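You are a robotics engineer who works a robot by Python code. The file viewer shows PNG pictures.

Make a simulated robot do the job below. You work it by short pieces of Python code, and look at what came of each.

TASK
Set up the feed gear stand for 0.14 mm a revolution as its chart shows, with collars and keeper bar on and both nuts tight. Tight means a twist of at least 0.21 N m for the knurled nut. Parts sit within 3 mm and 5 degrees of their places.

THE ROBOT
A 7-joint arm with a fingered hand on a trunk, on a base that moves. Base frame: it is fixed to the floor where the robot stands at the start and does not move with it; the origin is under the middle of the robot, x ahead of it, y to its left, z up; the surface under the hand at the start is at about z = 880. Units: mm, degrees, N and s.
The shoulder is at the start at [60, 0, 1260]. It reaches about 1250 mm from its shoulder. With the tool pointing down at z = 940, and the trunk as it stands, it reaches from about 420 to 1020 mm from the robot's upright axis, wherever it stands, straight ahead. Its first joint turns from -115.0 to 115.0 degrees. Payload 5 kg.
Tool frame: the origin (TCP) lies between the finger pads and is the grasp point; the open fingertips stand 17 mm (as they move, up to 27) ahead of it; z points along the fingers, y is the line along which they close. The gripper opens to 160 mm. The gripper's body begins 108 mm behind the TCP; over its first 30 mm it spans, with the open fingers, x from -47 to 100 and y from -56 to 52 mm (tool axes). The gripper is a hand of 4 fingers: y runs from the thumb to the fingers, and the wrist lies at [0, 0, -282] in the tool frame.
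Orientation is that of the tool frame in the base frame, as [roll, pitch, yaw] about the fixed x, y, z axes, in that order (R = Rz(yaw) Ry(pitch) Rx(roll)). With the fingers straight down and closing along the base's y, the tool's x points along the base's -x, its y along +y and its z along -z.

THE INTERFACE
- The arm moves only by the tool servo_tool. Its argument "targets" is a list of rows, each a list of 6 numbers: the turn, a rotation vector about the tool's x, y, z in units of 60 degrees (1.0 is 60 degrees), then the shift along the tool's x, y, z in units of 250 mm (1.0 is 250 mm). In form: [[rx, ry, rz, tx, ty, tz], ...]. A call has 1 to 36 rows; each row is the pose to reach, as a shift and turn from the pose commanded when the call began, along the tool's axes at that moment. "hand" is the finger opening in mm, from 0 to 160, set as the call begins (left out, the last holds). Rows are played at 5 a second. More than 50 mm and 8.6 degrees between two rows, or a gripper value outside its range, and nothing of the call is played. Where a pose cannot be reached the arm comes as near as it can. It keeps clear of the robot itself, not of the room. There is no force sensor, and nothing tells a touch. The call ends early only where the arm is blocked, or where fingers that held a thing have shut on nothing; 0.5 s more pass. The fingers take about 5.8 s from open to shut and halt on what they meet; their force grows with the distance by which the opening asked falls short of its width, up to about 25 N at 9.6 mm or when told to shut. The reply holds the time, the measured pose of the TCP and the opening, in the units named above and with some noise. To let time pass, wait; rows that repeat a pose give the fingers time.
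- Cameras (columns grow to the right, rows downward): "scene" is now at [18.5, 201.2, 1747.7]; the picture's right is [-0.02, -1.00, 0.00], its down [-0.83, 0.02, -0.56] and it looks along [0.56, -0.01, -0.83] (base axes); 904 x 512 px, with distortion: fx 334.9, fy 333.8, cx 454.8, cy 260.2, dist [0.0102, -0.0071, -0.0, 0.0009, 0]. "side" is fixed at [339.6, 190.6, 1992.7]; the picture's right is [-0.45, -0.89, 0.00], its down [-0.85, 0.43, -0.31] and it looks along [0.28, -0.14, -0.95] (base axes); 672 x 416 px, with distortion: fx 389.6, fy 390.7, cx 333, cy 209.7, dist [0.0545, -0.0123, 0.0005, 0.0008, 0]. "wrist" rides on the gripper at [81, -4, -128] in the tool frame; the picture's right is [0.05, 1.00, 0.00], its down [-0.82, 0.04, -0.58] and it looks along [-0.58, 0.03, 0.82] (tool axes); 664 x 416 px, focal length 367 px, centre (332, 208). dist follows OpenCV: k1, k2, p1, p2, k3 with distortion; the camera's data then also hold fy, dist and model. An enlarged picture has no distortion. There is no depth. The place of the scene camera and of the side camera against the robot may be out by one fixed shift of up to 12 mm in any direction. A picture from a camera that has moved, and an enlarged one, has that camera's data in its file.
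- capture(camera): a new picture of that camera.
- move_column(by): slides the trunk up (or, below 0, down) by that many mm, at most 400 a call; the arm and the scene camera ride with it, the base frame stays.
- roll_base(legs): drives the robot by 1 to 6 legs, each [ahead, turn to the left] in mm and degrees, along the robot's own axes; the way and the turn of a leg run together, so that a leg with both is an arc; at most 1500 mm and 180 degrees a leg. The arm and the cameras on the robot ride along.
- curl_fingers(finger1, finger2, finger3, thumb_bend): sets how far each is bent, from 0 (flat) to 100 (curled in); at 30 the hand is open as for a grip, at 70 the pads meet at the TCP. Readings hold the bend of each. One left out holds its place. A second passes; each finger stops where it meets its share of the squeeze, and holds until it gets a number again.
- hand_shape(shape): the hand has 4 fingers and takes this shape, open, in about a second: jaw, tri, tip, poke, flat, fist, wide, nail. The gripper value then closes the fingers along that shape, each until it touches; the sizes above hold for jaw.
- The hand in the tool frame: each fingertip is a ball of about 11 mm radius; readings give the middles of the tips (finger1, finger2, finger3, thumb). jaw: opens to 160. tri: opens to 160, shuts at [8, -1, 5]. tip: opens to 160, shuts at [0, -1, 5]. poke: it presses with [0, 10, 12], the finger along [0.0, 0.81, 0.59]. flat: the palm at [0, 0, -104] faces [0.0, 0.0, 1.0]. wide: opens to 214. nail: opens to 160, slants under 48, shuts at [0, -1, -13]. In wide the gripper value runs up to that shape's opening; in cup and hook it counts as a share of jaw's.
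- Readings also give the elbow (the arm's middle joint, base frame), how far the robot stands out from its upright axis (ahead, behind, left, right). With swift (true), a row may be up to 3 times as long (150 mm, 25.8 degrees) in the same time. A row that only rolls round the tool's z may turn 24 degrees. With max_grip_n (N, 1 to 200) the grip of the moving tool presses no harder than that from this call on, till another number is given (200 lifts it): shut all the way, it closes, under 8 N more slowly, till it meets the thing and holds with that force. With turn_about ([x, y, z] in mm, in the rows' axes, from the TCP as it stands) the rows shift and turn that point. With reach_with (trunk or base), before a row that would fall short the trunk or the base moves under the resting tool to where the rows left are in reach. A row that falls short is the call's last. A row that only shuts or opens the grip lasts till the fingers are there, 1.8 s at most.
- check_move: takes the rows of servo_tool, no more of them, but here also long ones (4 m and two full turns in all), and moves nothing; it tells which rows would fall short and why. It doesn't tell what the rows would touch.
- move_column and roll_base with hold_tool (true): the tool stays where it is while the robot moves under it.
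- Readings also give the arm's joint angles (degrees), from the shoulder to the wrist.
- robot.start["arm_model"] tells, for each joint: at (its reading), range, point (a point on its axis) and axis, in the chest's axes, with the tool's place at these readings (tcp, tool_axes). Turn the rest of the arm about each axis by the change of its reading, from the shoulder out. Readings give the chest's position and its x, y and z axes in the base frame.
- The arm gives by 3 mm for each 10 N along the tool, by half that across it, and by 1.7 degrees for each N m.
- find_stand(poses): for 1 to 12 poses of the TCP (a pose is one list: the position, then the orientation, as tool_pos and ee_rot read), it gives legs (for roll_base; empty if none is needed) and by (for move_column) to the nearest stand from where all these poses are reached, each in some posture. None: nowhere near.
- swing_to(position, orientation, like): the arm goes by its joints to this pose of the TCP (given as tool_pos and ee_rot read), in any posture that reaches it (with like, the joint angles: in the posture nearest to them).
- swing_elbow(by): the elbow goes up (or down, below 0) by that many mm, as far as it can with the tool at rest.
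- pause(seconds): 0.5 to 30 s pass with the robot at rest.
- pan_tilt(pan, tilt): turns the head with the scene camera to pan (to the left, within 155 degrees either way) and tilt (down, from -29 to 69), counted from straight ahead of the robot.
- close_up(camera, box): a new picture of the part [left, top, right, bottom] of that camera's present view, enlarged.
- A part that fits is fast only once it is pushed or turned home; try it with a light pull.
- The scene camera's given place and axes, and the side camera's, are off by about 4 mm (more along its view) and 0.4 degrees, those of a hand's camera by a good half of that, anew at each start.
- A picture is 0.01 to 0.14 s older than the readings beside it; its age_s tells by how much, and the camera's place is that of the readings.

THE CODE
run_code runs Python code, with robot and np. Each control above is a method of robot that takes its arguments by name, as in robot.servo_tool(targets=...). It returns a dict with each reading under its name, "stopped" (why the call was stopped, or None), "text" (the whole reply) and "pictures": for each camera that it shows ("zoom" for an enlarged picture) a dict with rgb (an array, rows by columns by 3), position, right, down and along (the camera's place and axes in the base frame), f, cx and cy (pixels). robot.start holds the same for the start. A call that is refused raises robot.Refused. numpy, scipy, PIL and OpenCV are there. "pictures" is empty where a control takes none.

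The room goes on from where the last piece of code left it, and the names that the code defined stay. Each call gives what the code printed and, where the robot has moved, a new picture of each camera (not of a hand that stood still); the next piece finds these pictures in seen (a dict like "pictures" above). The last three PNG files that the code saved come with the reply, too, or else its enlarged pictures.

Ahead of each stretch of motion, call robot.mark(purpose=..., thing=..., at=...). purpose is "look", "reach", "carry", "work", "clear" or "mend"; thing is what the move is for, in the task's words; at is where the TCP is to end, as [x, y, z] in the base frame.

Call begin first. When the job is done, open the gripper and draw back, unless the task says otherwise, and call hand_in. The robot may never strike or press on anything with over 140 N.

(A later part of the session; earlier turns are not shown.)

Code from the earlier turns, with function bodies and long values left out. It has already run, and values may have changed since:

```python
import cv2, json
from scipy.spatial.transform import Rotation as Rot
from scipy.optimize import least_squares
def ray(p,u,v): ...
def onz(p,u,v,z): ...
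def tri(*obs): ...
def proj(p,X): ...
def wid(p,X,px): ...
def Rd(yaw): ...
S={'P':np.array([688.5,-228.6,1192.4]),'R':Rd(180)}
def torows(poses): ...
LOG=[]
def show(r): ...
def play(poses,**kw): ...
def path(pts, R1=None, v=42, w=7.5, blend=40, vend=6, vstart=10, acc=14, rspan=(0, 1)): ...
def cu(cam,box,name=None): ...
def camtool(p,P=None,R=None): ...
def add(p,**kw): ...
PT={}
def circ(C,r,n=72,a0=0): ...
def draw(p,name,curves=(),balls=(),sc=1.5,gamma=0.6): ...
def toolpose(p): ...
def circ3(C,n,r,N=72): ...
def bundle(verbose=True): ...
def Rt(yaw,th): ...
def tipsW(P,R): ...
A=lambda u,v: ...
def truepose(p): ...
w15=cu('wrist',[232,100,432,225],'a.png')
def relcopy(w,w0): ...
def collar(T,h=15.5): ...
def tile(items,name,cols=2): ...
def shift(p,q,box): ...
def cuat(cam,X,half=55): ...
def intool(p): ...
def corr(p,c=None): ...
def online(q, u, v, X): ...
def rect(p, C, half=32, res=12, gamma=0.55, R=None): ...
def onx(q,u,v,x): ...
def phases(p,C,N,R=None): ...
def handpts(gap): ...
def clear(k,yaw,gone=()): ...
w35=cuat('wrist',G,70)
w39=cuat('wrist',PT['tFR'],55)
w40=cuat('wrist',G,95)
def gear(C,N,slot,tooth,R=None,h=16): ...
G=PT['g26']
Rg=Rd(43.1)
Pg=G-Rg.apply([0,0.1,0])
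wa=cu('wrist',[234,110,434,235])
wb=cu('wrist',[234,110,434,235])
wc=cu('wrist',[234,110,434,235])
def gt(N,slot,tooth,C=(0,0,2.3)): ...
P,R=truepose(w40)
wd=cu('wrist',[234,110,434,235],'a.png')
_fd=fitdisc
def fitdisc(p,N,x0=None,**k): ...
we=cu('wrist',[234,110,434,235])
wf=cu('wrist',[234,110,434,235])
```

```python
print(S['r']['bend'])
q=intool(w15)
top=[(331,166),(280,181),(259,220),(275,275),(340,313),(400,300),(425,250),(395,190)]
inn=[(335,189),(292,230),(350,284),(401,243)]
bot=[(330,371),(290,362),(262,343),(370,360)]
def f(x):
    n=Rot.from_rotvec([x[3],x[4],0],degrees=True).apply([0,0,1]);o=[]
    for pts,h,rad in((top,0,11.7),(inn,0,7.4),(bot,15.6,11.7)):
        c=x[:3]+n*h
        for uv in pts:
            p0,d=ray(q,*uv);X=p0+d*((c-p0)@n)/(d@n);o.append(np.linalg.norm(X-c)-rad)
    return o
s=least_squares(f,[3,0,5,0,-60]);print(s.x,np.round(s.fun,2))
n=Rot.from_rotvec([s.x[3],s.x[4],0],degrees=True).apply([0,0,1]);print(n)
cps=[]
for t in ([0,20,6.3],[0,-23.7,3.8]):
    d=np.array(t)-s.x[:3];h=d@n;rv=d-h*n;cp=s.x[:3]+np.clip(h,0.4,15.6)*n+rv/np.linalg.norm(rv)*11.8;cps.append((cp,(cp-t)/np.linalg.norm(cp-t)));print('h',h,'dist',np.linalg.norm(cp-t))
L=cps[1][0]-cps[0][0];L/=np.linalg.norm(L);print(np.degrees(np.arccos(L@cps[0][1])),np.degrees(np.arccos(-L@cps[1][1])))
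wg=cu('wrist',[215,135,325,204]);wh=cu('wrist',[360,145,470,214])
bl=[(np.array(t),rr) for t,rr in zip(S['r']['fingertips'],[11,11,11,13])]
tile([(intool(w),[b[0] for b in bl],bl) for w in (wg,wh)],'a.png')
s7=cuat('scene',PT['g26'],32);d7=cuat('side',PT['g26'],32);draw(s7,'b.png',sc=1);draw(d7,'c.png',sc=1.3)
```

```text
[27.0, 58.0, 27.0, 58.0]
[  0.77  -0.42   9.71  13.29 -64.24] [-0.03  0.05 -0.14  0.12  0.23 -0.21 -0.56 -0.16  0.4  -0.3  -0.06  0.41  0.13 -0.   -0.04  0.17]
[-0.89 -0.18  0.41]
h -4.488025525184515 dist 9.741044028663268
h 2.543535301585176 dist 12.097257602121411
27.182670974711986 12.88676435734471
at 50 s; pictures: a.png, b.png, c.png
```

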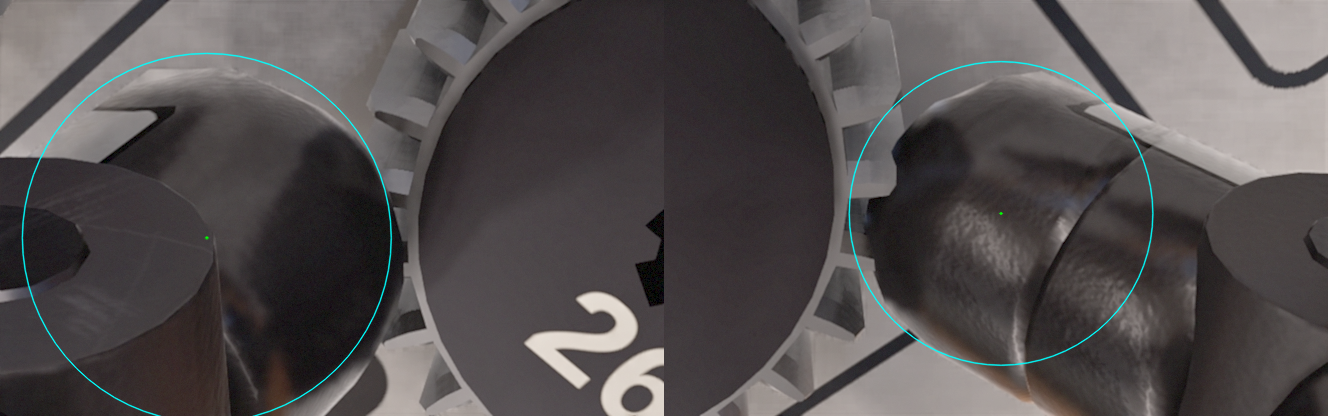

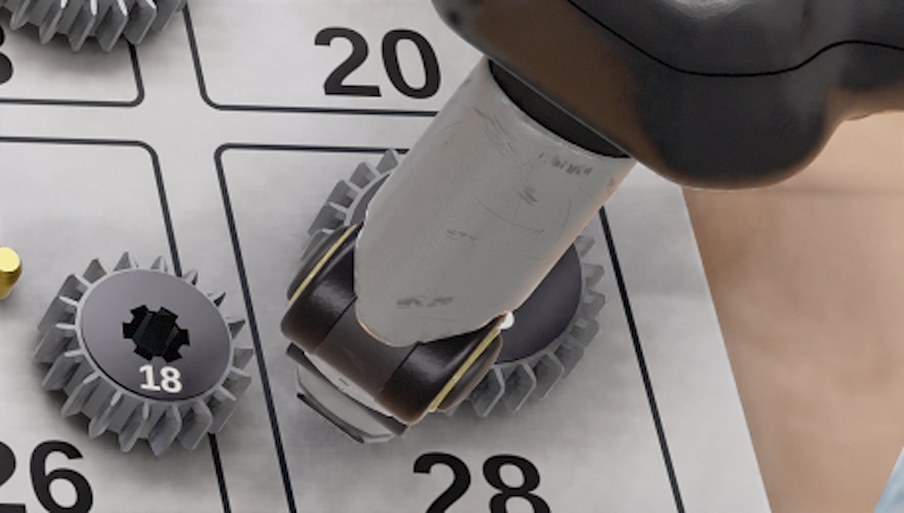

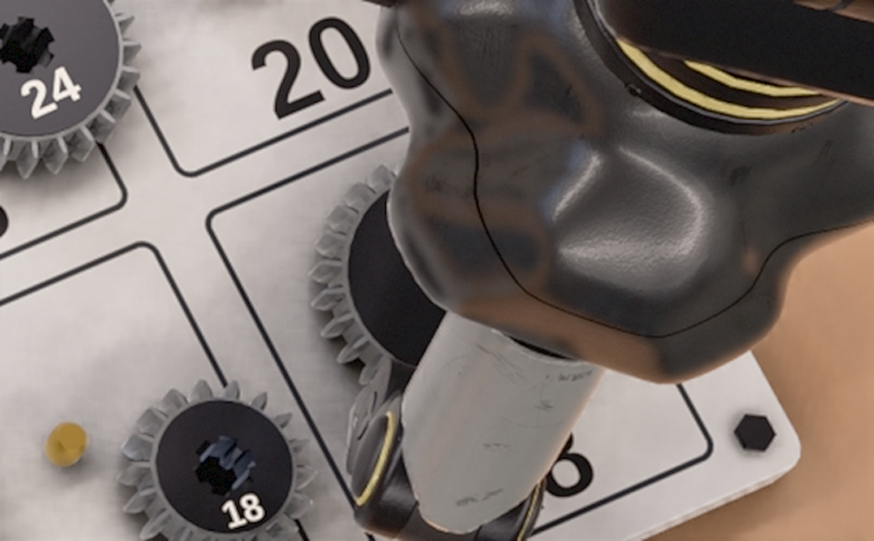

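```python
robot.mark(purpose='mend',thing='gear 26 (B)',at=[480,-233,909])
r=play([(Pg+[0,0,z],Rg) for z in (1,-2,-4,-5.5,-5.5,-5.5)]);print(r['bend'])
we=cu('wrist',[234,110,434,235],'a.png');fitdisc(we,26)
```

```text
cmd [ 480.04 -232.51  905.1 ] [180.    0.   43.1]
t 51.6 pos [479.1, -233.0, 910.4] rot [179.7, 0.1, 42.6] gap 49.5 stopped None
  tips [[29.9, 94.6, 4.8], [0.0, 34.6, 6.4], [-29.7, 94.4, 3.6], [0.5, -37.3, 4.0]] j [24.3, 37.1, -5.2, 130.2, 13.4, 13.0, 5.8]
[27.0, 58.0, 27.0, 57.0]
disc [-0.58  0.3   2.35 -0.02 -0.26] mad 0.058
at 52 s; pictures: scene, wrist, side, a.png
```

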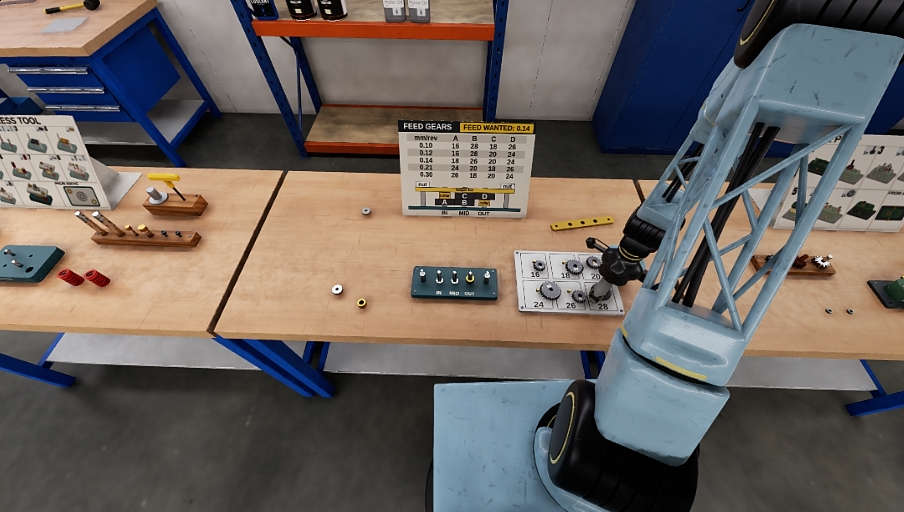

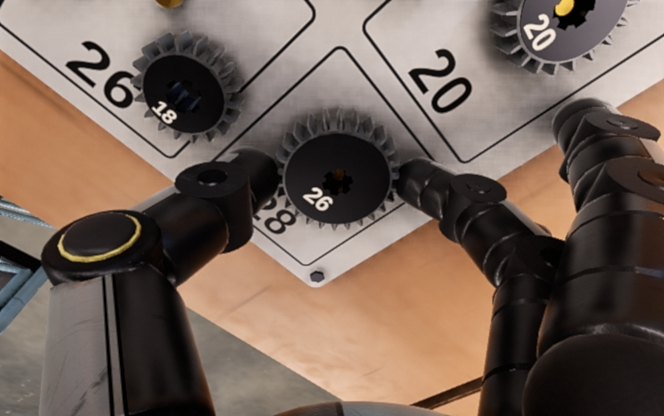

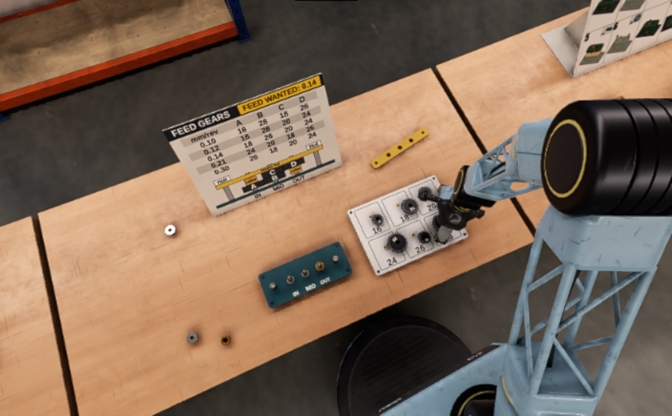

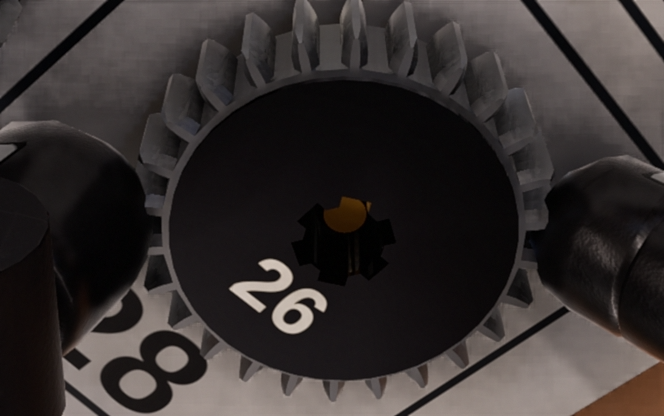

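```python
robot.mark(purpose='carry',thing='gear 26 (B)',at=[526,184,922])
r=play([(Pg+[0,0,z],Rg) for z in (-2,0.5,2.5,4)]);print(r['bend'])
wf=cu('wrist',[234,110,434,235],'a.png');fitdisc(wf,26)
```

```text
cmd [ 480.04 -232.51  914.6 ] [180.    0.   43.1]
t 52.9 pos [479.3, -230.9, 916.8] rot [179.9, 0.1, 42.6] gap 47.1 stopped None
  tips [[29.9, 94.6, 4.8], [-0.3, 34.8, 6.1], [-29.7, 94.4, 3.6], [-0.2, -35.5, 3.6]] j [24.0, 36.3, -5.5, 130.3, 13.3, 13.9, 6.0]
[27.0, 58.0, 27.0, 58.0]
disc [-0.46 -1.16  6.14 -5.51 -1.43] mad 0.048
at 53 s; pictures: scene, wrist, side, a.png
```

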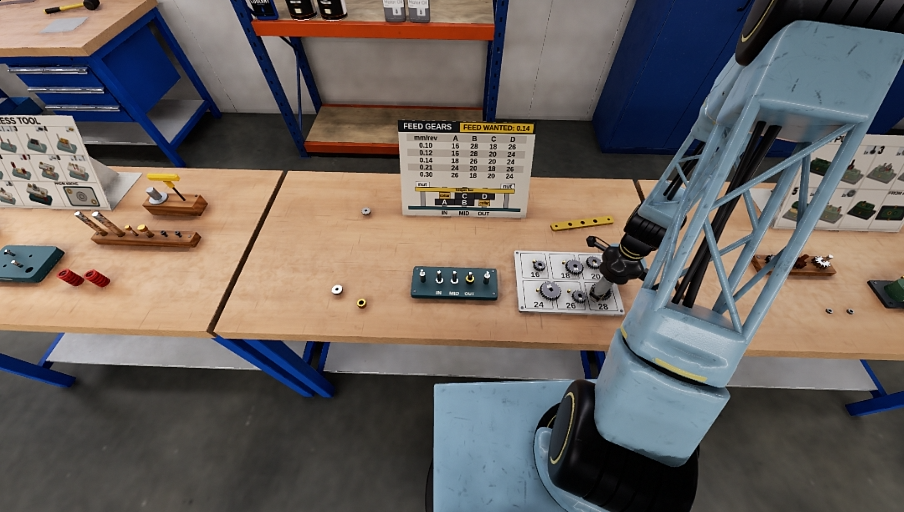

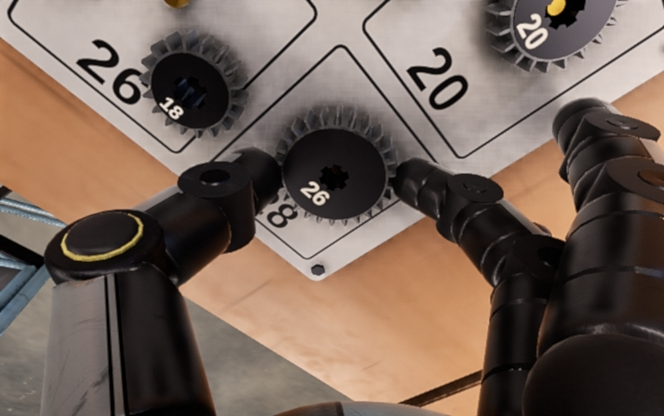

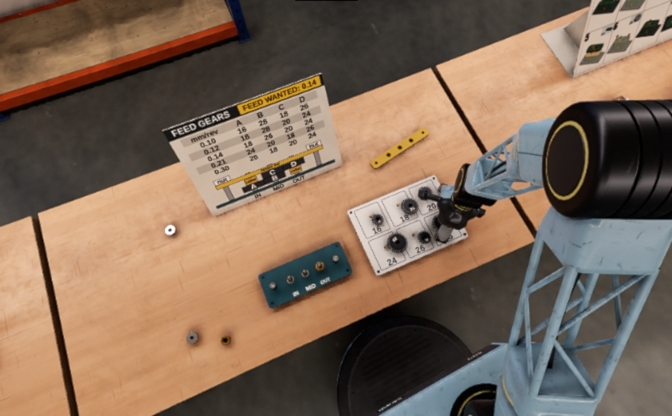

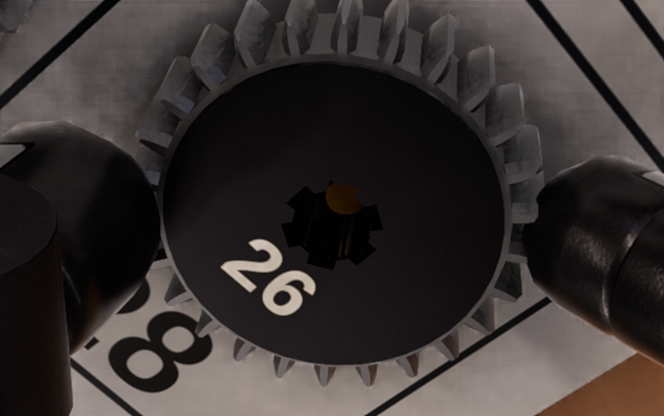

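```python
robot.mark(purpose='mend',thing='gear 26 (B)',at=[480,-233,909])
Pg=Pg+Rg.apply([-0.3,0.4,0])
r=play([(Pg+[0,0,z],Rg) for z in (0,-3,-5.5,-6.5)]);print(r['bend'])
r=play([(Pg+[0,0,-6.5],Rg)],hand=34,max_grip_n=22);print(r['bend'])
we=cu('wrist',[234,110,434,235],'a.png');fitdisc(we,26)
```

```text
cmd [ 480.09 -233.01  904.1 ] [180.    0.   43.1]
t 53.9 pos [479.6, -231.2, 916.1] rot [-179.2, 0.0, 42.6] gap 48.5 stopped None
  tips [[29.9, 95.6, 3.5], [-0.3, 34.8, 6.1], [-30.1, 95.1, 4.0], [0.2, -33.3, 2.4]] j [24.4, 36.8, -5.3, 129.5, 13.3, 15.1, 5.8]
[26.0, 59.0, 26.0, 58.0]
cmd [ 480.09 -233.01  904.1 ] [180.    0.   43.1]
t 54.6 pos [480.2, -232.5, 916.8] rot [-179.1, 0.0, 42.6] gap 46.5 stopped None
  tips [[30.1, 99.5, 3.7], [-0.5, 31.5, 4.7], [-30.0, 98.1, 2.3], [0.5, -30.4, 0.7]] j [24.4, 36.7, -5.3, 129.5, 13.3, 15.2, 5.8]
[24.0, 59.0, 24.0, 59.0]
disc [-0.41 -2.47  5.03 -8.31 -1.66] mad 0.058
at 55 s; pictures: scene, wrist, side, a.png
```

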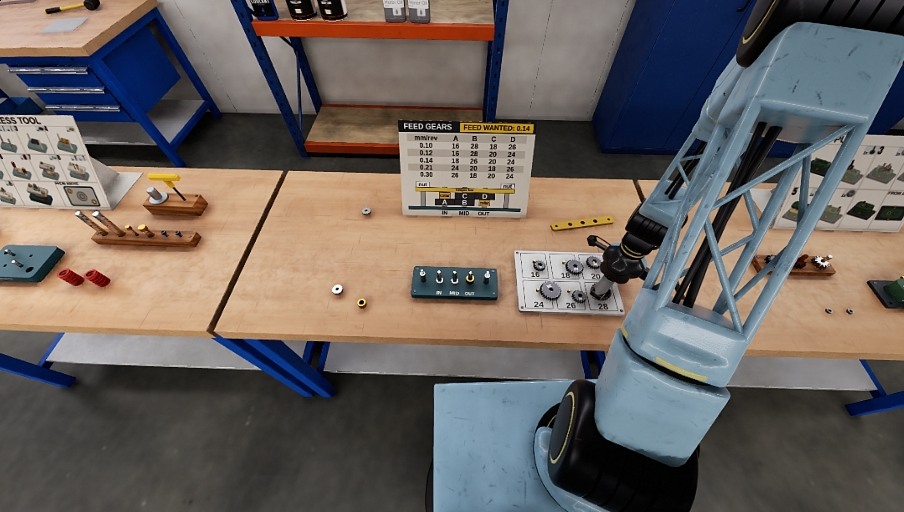

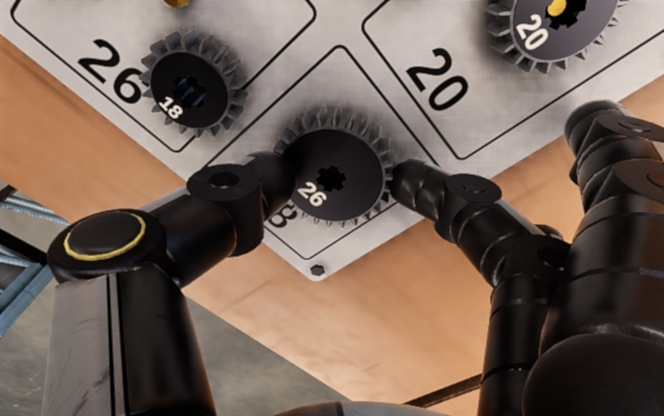

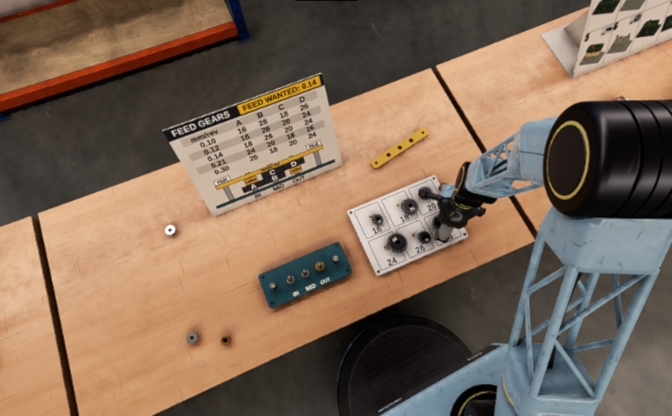

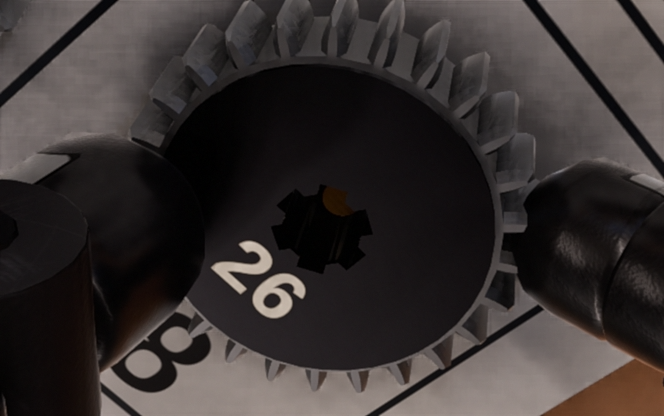

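```python
r=play([(Pg+[0,0,z],Rg) for z in (0,4,5.5,5.5,5.5)],hand=60);print(r['bend'])
Pg=Pg+Rg.apply([0.3,-0.4,0])
r=play([(Pg+[0,0,z],Rg) for z in (2,-1,-2.5)]);print(r['bend'])
we=cu('wrist',[234,110,434,235]);x=fitdisc(we,26)
bl=[(np.array(t),rr) for t,rr in zip(S['r']['fingertips'],[11,11,11,13])]
draw(intool(we),'a.png',gt(26,48.5,48.5-6.92,x[:3]),bl)
```

```text
cmd [ 480.09 -233.01  916.1 ] [180.    0.   43.1]
t 56.1 pos [479.4, -231.9, 917.2] rot [179.9, 0.2, 42.5] gap 59.9 stopped None
  tips [[29.9, 121.5, -12.6], [-0.3, 39.2, 6.9], [-29.4, 121.8, -13.2], [-0.2, -42.6, 4.0]] j [24.0, 36.2, -5.6, 130.4, 13.2, 13.8, 6.0]
[4.0, 55.0, 4.0, 55.0]
cmd [ 480.04 -232.51  908.1 ] [180.    0.   43.1]
t 57.2 pos [479.7, -233.1, 911.0] rot [179.8, 0.2, 42.5] gap 58.8 stopped None
  tips [[29.7, 124.8, -15.8], [-0.3, 39.2, 6.9], [-30.8, 125.0, -15.1], [-0.2, -42.6, 4.0]] j [24.2, 37.0, -5.3, 130.3, 13.4, 13.0, 5.9]
[1.0, 55.0, 1.0, 55.0]
disc [-0.45 -0.05  2.64  0.03 -0.51] mad 0.048
at 57 s; pictures: scene, wrist, side, a.png
```

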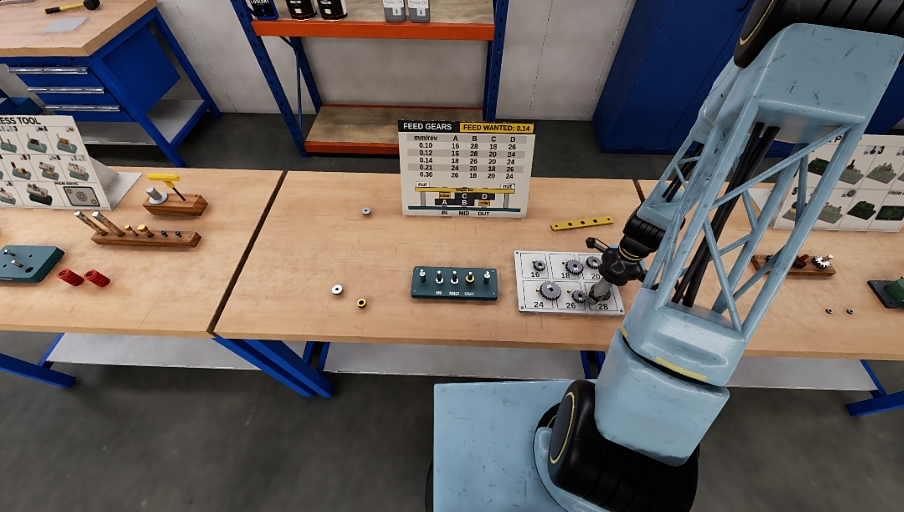

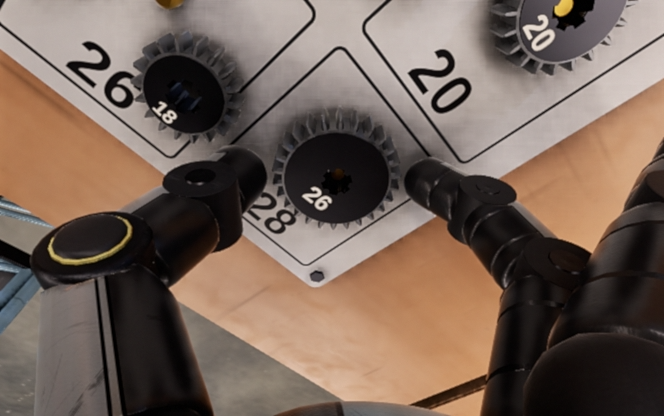

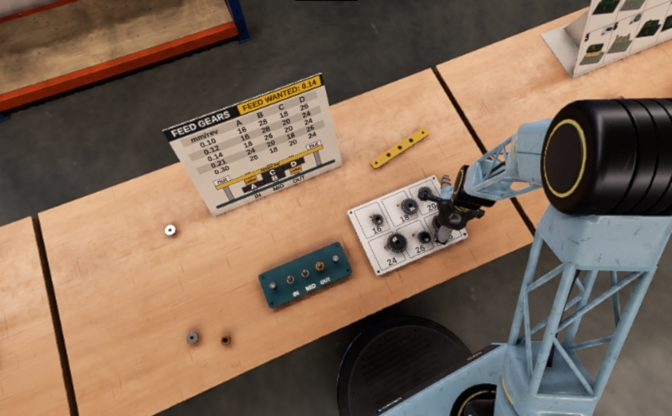

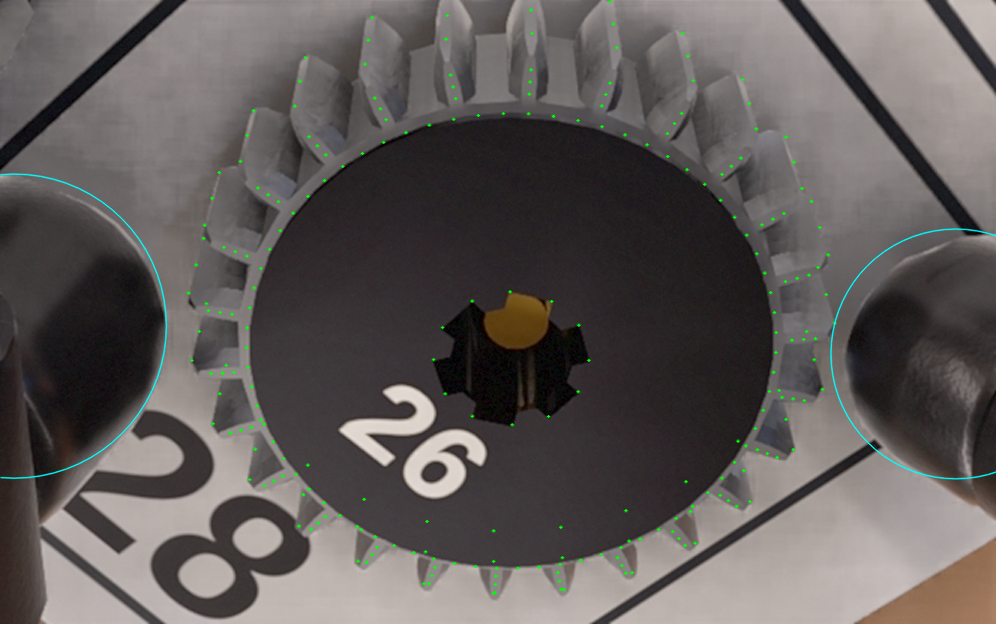

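```python
r=play([(Pg+[0,0,-2.5],Rg)],hand=0,max_grip_n=200);print(r['bend'])
we=cu('wrist',[234,110,434,235]);x=fitdisc(we,26)
r=play([(Pg+[0,0,z],Rg) for z in (-3.5,-4.5,-5.5,-6.5,-6.5)]);print(r['bend'])
wf=cu('wrist',[234,110,434,235]);x=fitdisc(wf,26)
tile([(w,(),()) for w in (we,wf)],'a.png')
```

```text
cmd [ 480.04 -232.51  908.1 ] [180.    0.   43.1]
t 58.5 pos [479.3, -232.6, 909.7] rot [-180.0, 0.2, 42.5] gap 50.1 stopped None
  tips [[29.9, 109.4, -2.5], [0.5, 34.4, 5.5], [-30.3, 108.9, -2.6], [-1.2, -36.9, 4.3]] j [24.3, 37.1, -5.2, 130.2, 13.4, 13.2, 5.8]
[13.0, 58.0, 13.0, 57.0]
disc [-0.66  0.41  2.01 -0.22 -0.39] mad 0.059
cmd [ 480.04 -232.51  904.1 ] [180.    0.   43.1]
t 59.6 pos [479.3, -232.6, 909.5] rot [-180.0, 0.2, 42.5] gap 50.1 stopped None
  tips [[29.8, 108.0, -0.8], [0.5, 34.4, 5.5], [-30.1, 108.2, -0.9], [-1.2, -36.9, 4.3]] j [24.4, 37.2, -5.1, 130.0, 13.4, 13.3, 5.8]
[15.0, 58.0, 15.0, 57.0]
disc [-0.62  0.42  1.75 -0.25 -0.51] mad 0.056
at 60 s; pictures: scene, wrist, side, a.png
```

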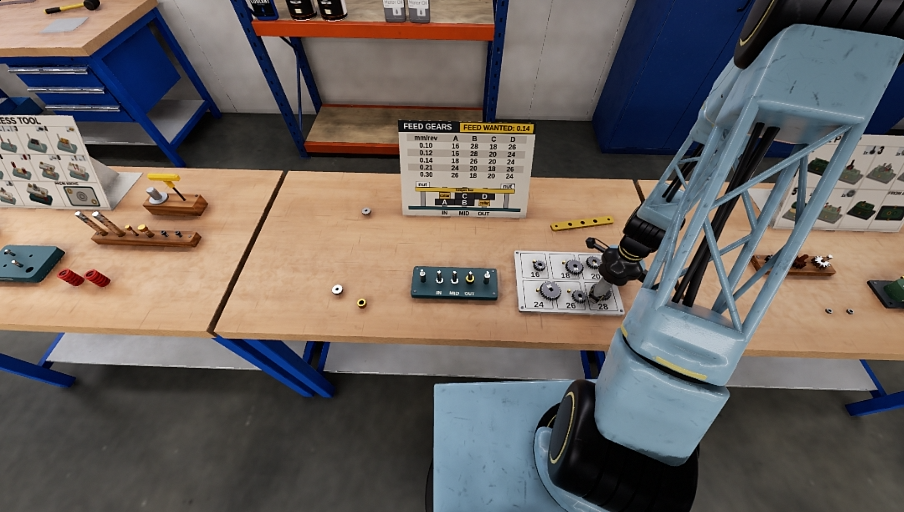

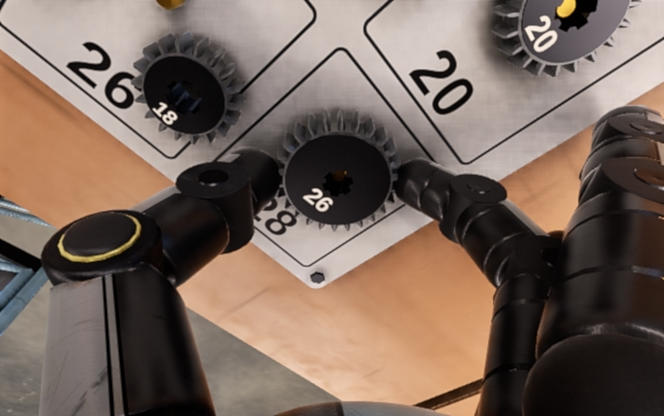

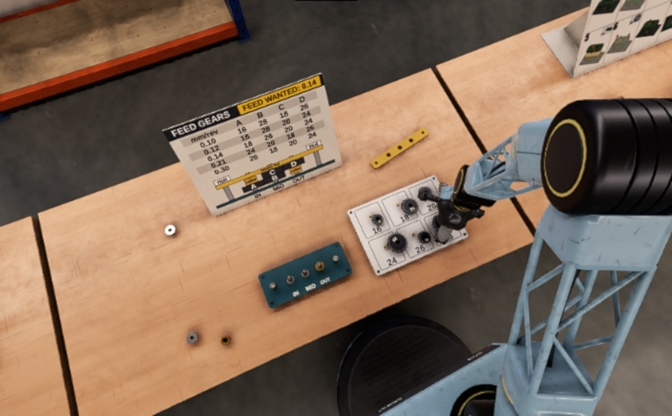

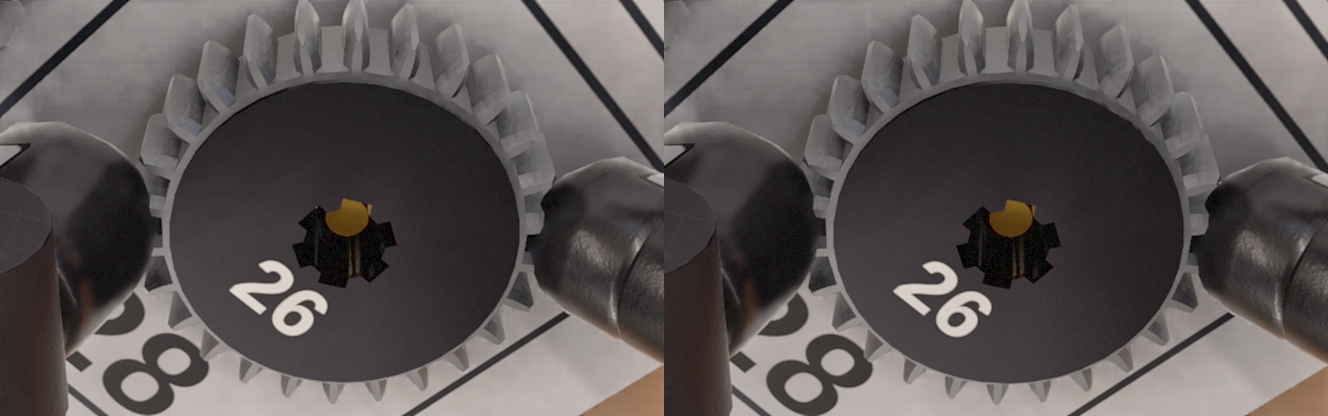

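```python
robot.mark(purpose='carry',thing='gear 26 (B)',at=[526,184,922])
r=play([(Pg+[0,0,z],Rg) for z in (-3,-0.5,1.5)]);print(r['bend'])
wg=cu('wrist',[234,110,434,235]);x=fitdisc(wg,26)
tile([(w,(),()) for w in (wf,wg)],'a.png')
```

```text
cmd [ 480.04 -232.51  912.1 ] [180.    0.   43.1]
t 60.7 pos [480.9, -234.2, 919.1] rot [-180.0, 0.1, 42.6] gap 43.5 stopped None
  tips [[29.8, 108.0, -0.8], [0.7, 29.4, 5.2], [-30.1, 108.2, -0.9], [-0.9, -28.8, 0.9]] j [24.2, 36.2, -5.5, 129.9, 13.2, 14.4, 5.9]
[15.0, 61.0, 15.0, 59.0]
disc [ 2.77 -0.32 -2.1   3.55  7.97] mad 0.182
at 61 s; pictures: scene, wrist, side, a.png
```

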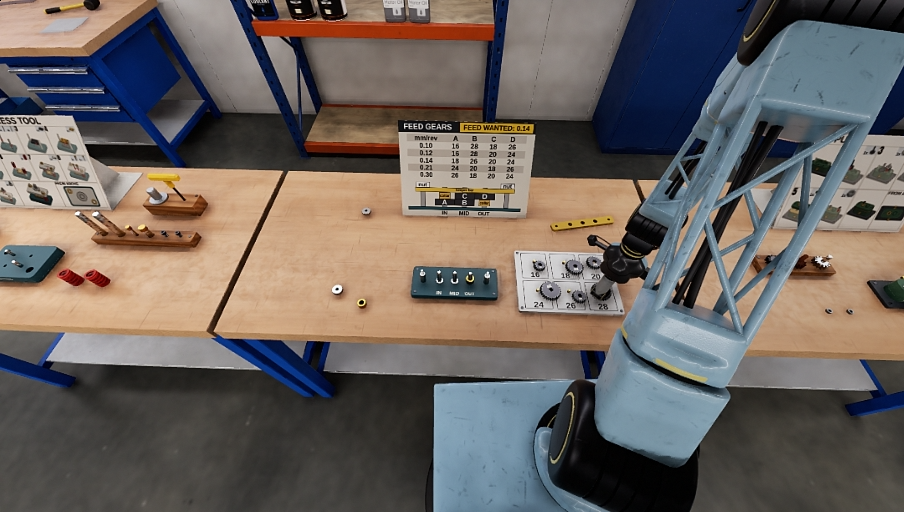

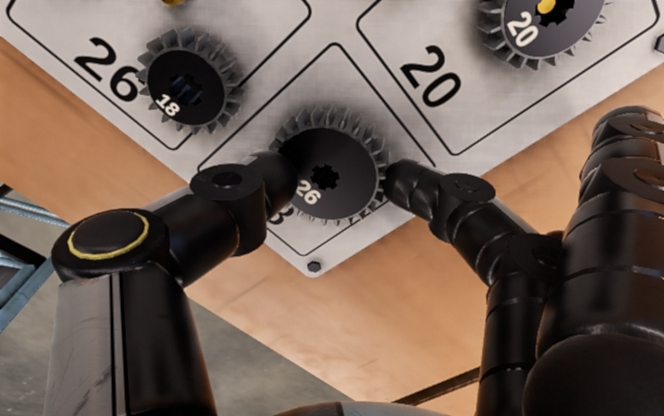

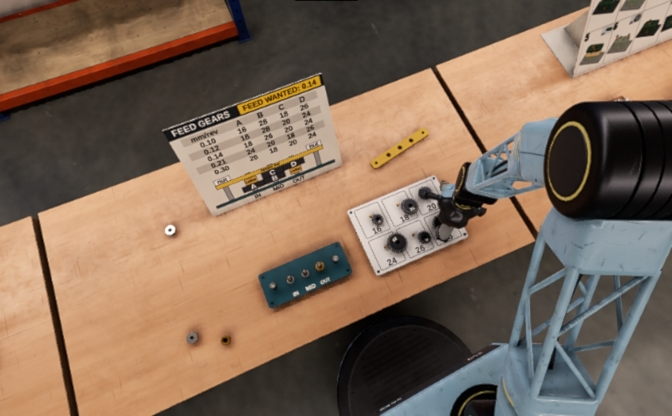

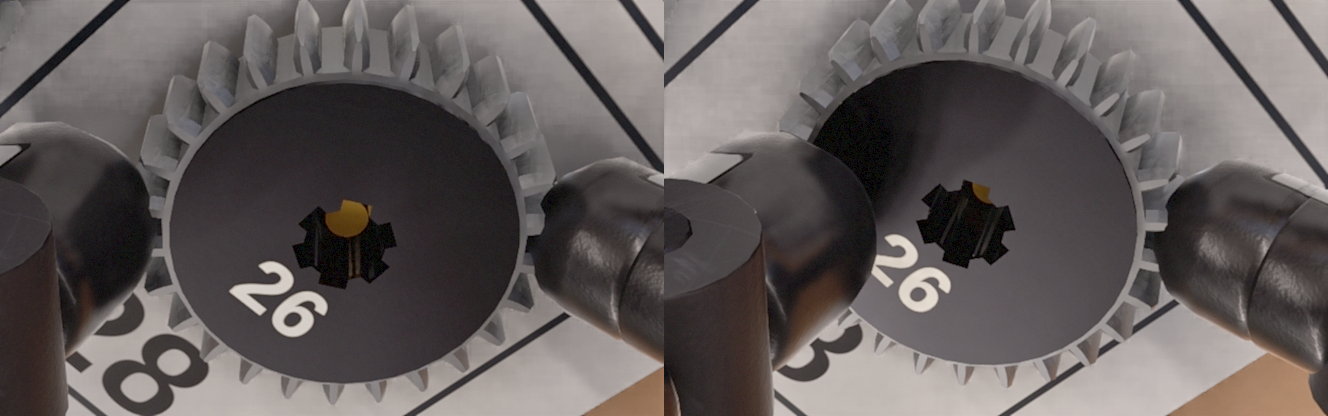

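```python
robot.mark(purpose='mend',thing='gear 26 (B)',at=[480,-233,942])
r=play([(Pg+[0,0,z],Rg) for z in (4,7,8,8,8,8,8,12,20,28,32)],hand=62,max_grip_n=8);print(r['bend'])
r=robot.hand_shape(shape='nail');show(r)
r=play([(Pg+[0,0,z],Rg) for z in np.r_[[32]*6,np.linspace(31,8,13)]],hand=62);print(r['bend'])
wa=cu('wrist',[100,110,340,260]);wb=cu('wrist',[340,110,580,260])
bl=[(np.array(t),rr) for t,rr in zip(S['r']['fingertips'],[11,11,11,13])]
tile([(intool(w),[b[0] for b in bl],bl) for w in (wa,wb)],'a.png')
```

```text
cmd [ 480.04 -232.51  942.6 ] [180.    0.   43.1]
t 63.3 pos [478.7, -232.1, 943.1] rot [179.9, 0.2, 42.6] gap 62.1 stopped None
  tips [[30.1, 124.8, -14.7], [-0.1, 41.3, 6.1], [-29.8, 125.1, -15.5], [0.7, -43.9, 3.6]] j [22.8, 32.9, -6.9, 130.8, 12.6, 16.8, 6.6]
[2.0, 55.0, 2.0, 54.0]
t 64.2 pos [478.7, -231.9, 942.7] rot [179.9, 0.2, 42.5] gap 160.2 stopped None
  tips [[30.1, 124.8, -14.7], [0.1, 89.4, 7.5], [-29.8, 125.1, -15.5], [0.0, -90.4, 6.5]] j [22.8, 33.0, -6.9, 130.8, 12.7, 16.7, 6.6]
cmd [ 480.04 -232.51  918.6 ] [180.    0.   43.1]
t 70.3 pos [479.0, -233.4, 919.2] rot [179.9, 0.2, 42.5] gap 61.3 stopped None
  tips [[30.1, 124.8, -14.7], [-0.1, 41.1, -0.8], [-29.8, 125.1, -15.5], [0.1, -42.5, -2.8]] j [23.8, 35.9, -5.7, 130.4, 13.2, 14.2, 6.1]
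[1.0, 56.0, 1.0, 43.0]
at 70 s; pictures: scene, wrist, side, a.png
```

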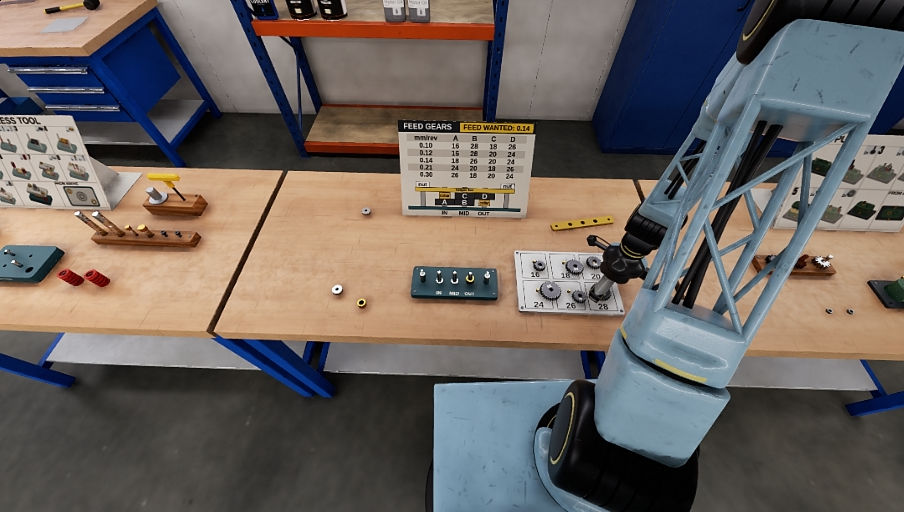

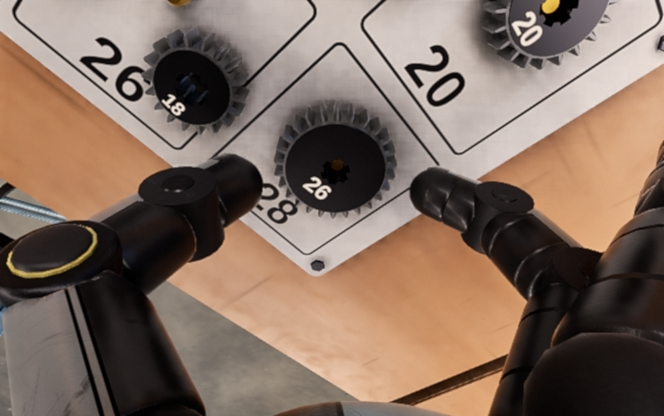

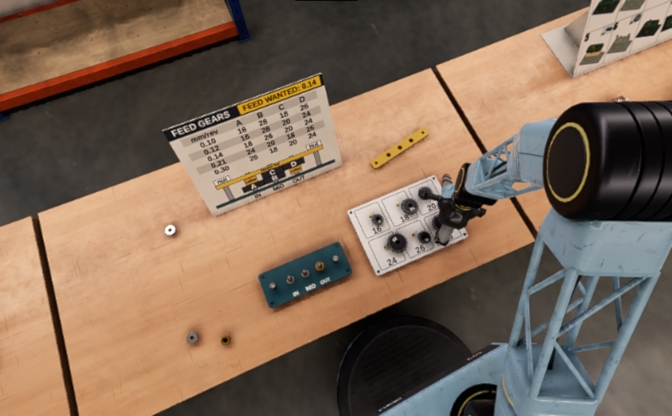

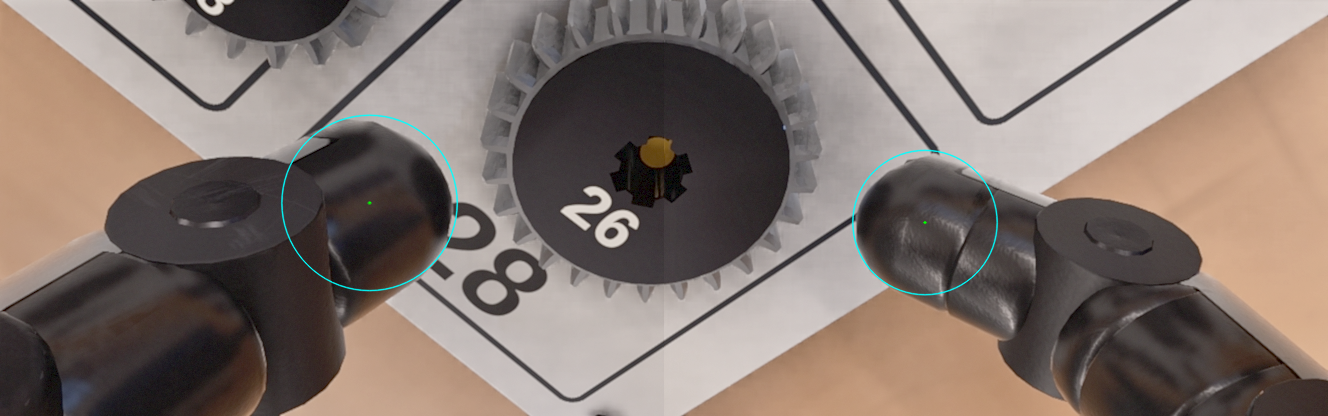

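```python
r=play([(Pg+[0,0,z],Rg) for z in (5,1,-3,-6)],hand=57);print(r['bend'])
we=cu('wrist',[214,110,454,260]);x=fitdisc(we,26,[0,0,-1.5,0,0])
b=robot.capture(camera='wrist')['pictures']['wrist'];b['cam']='wrist';qt=intool(b)
bl=[(np.array(t),rr) for t,rr in zip(S['r']['fingertips'],[11,11,11,13])]
draw(intool(we),'a.png',gt(26,48.5,48.5-6.92,x[:3]),bl)
s7=cuat('scene',PT['g26']+[-20,20,0],32);draw(s7,'b.png',sc=1)
```

```text
cmd [ 480.04 -232.51  904.6 ] [180.    0.   43.1]
t 71.6 pos [481.1, -233.0, 905.9] rot [179.9, 0.2, 42.5] gap 56.7 stopped None
  tips [[30.6, 125.0, -14.9], [0.1, 37.7, -4.8], [-29.7, 123.4, -14.9], [0.2, -39.8, -6.5]] j [24.4, 37.7, -5.1, 130.1, 13.5, 12.6, 5.8]
[2.0, 58.0, 2.0, 42.0]
disc [-1.05 -0.74 -2.37 -0.15 -0.72] mad 0.054
at 72 s; pictures: scene, wrist, side, a.png, b.png
```

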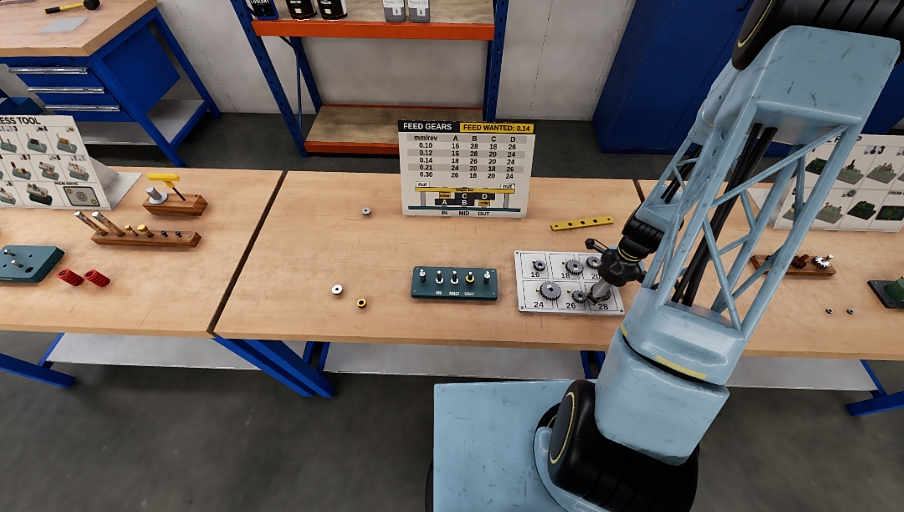

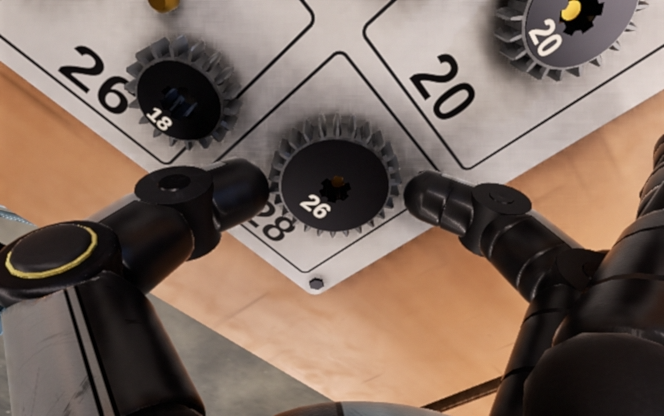

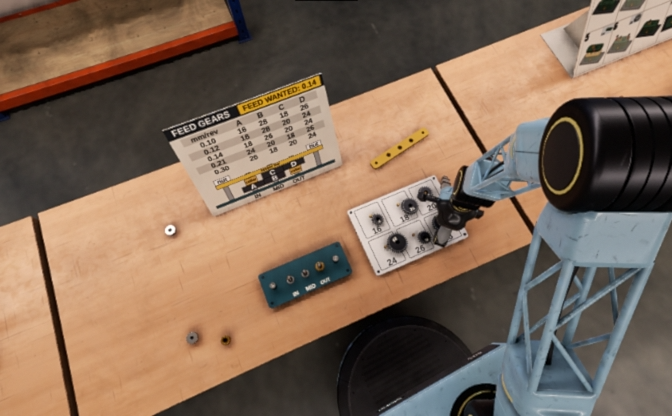

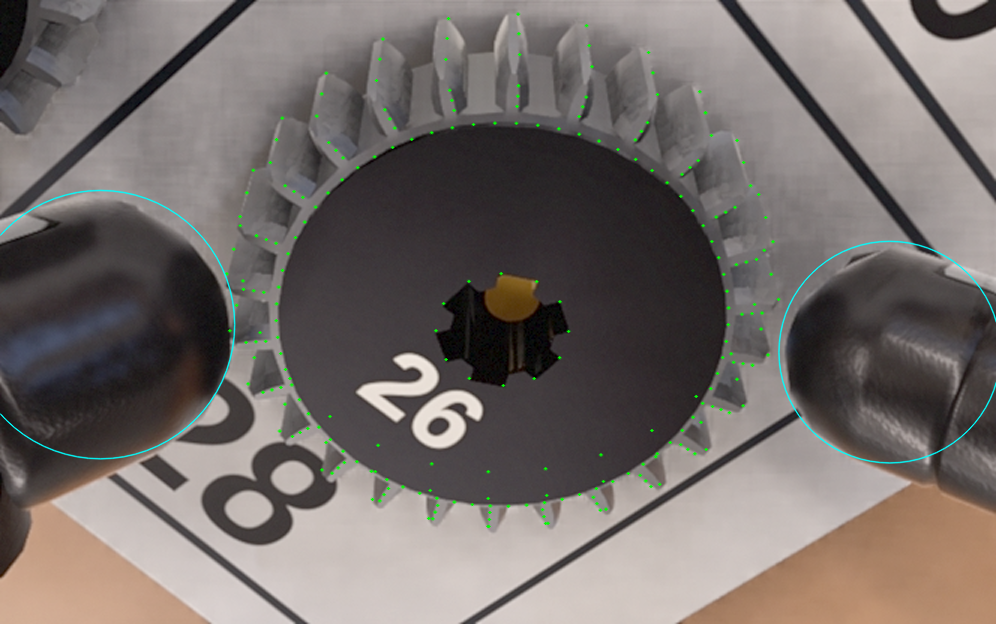

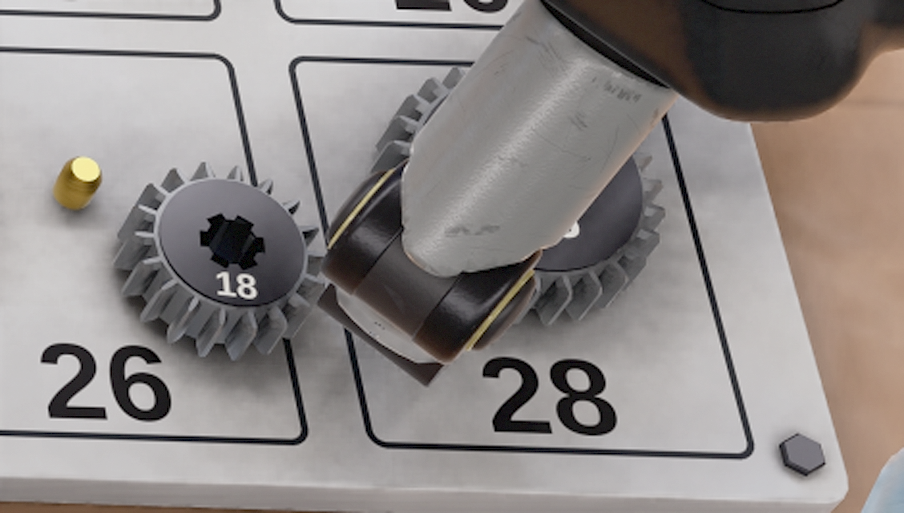

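```python
Pg=Pg+Rg.apply([-0.8,-0.5,0])
Z=lambda z:(np.array([Pg[0],Pg[1],z]),Rg)
r=play([Z(901),Z(898.5),Z(897)])
wa=cu('wrist',[214,110,454,260]);x=fitdisc(wa,26,[0,0,-8,0,0])
r=play([Z(895),Z(893),Z(891.5),Z(891),Z(890.5),Z(890.5)],hand=38,max_grip_n=8);print(r['bend'])
we=cu('wrist',[214,130,454,280]);x=fitdisc(we,26,[0,0,-13,0,0])
bl=[(np.array(t),rr) for t,rr in zip(S['r']['fingertips'],[11,11,11,13])]
draw(intool(we),'a.png',gt(26,48.5,48.5-6.92,x[:3]),bl)
```

```text
cmd [ 479.11 -232.7   897.  ] [180.    0.   43.1]
t 72.5 pos [478.0, -231.0, 900.0] rot [-180.0, 0.2, 42.5] gap 56.8 stopped None
  tips [[30.9, 124.9, -15.5], [0.1, 39.3, -5.0], [-29.5, 125.1, -14.5], [1.2, -41.5, -6.8]] j [24.9, 38.4, -4.6, 130.1, 13.6, 12.0, 5.6]
disc [ 0.36  0.67 -8.48 -0.2  -0.54] mad 0.06
cmd [ 479.11 -232.7   890.5 ] [180.    0.   43.1]
t 74.2 pos [479.9, -232.2, 894.7] rot [179.5, -0.1, 42.7] gap 51.0 stopped None
  tips [[29.6, 111.6, -4.7], [0.5, 35.1, -8.8], [-30.2, 100.7, 2.5], [0.1, -38.6, -11.0]] j [25.2, 39.0, -4.2, 130.1, 13.7, 11.0, 5.4]
[12.0, 61.0, 22.0, 44.0]
disc [  0.04  -0.31 -13.47   0.26  -0.75] mad 0.054
at 74 s; pictures: scene, wrist, side, a.png
```

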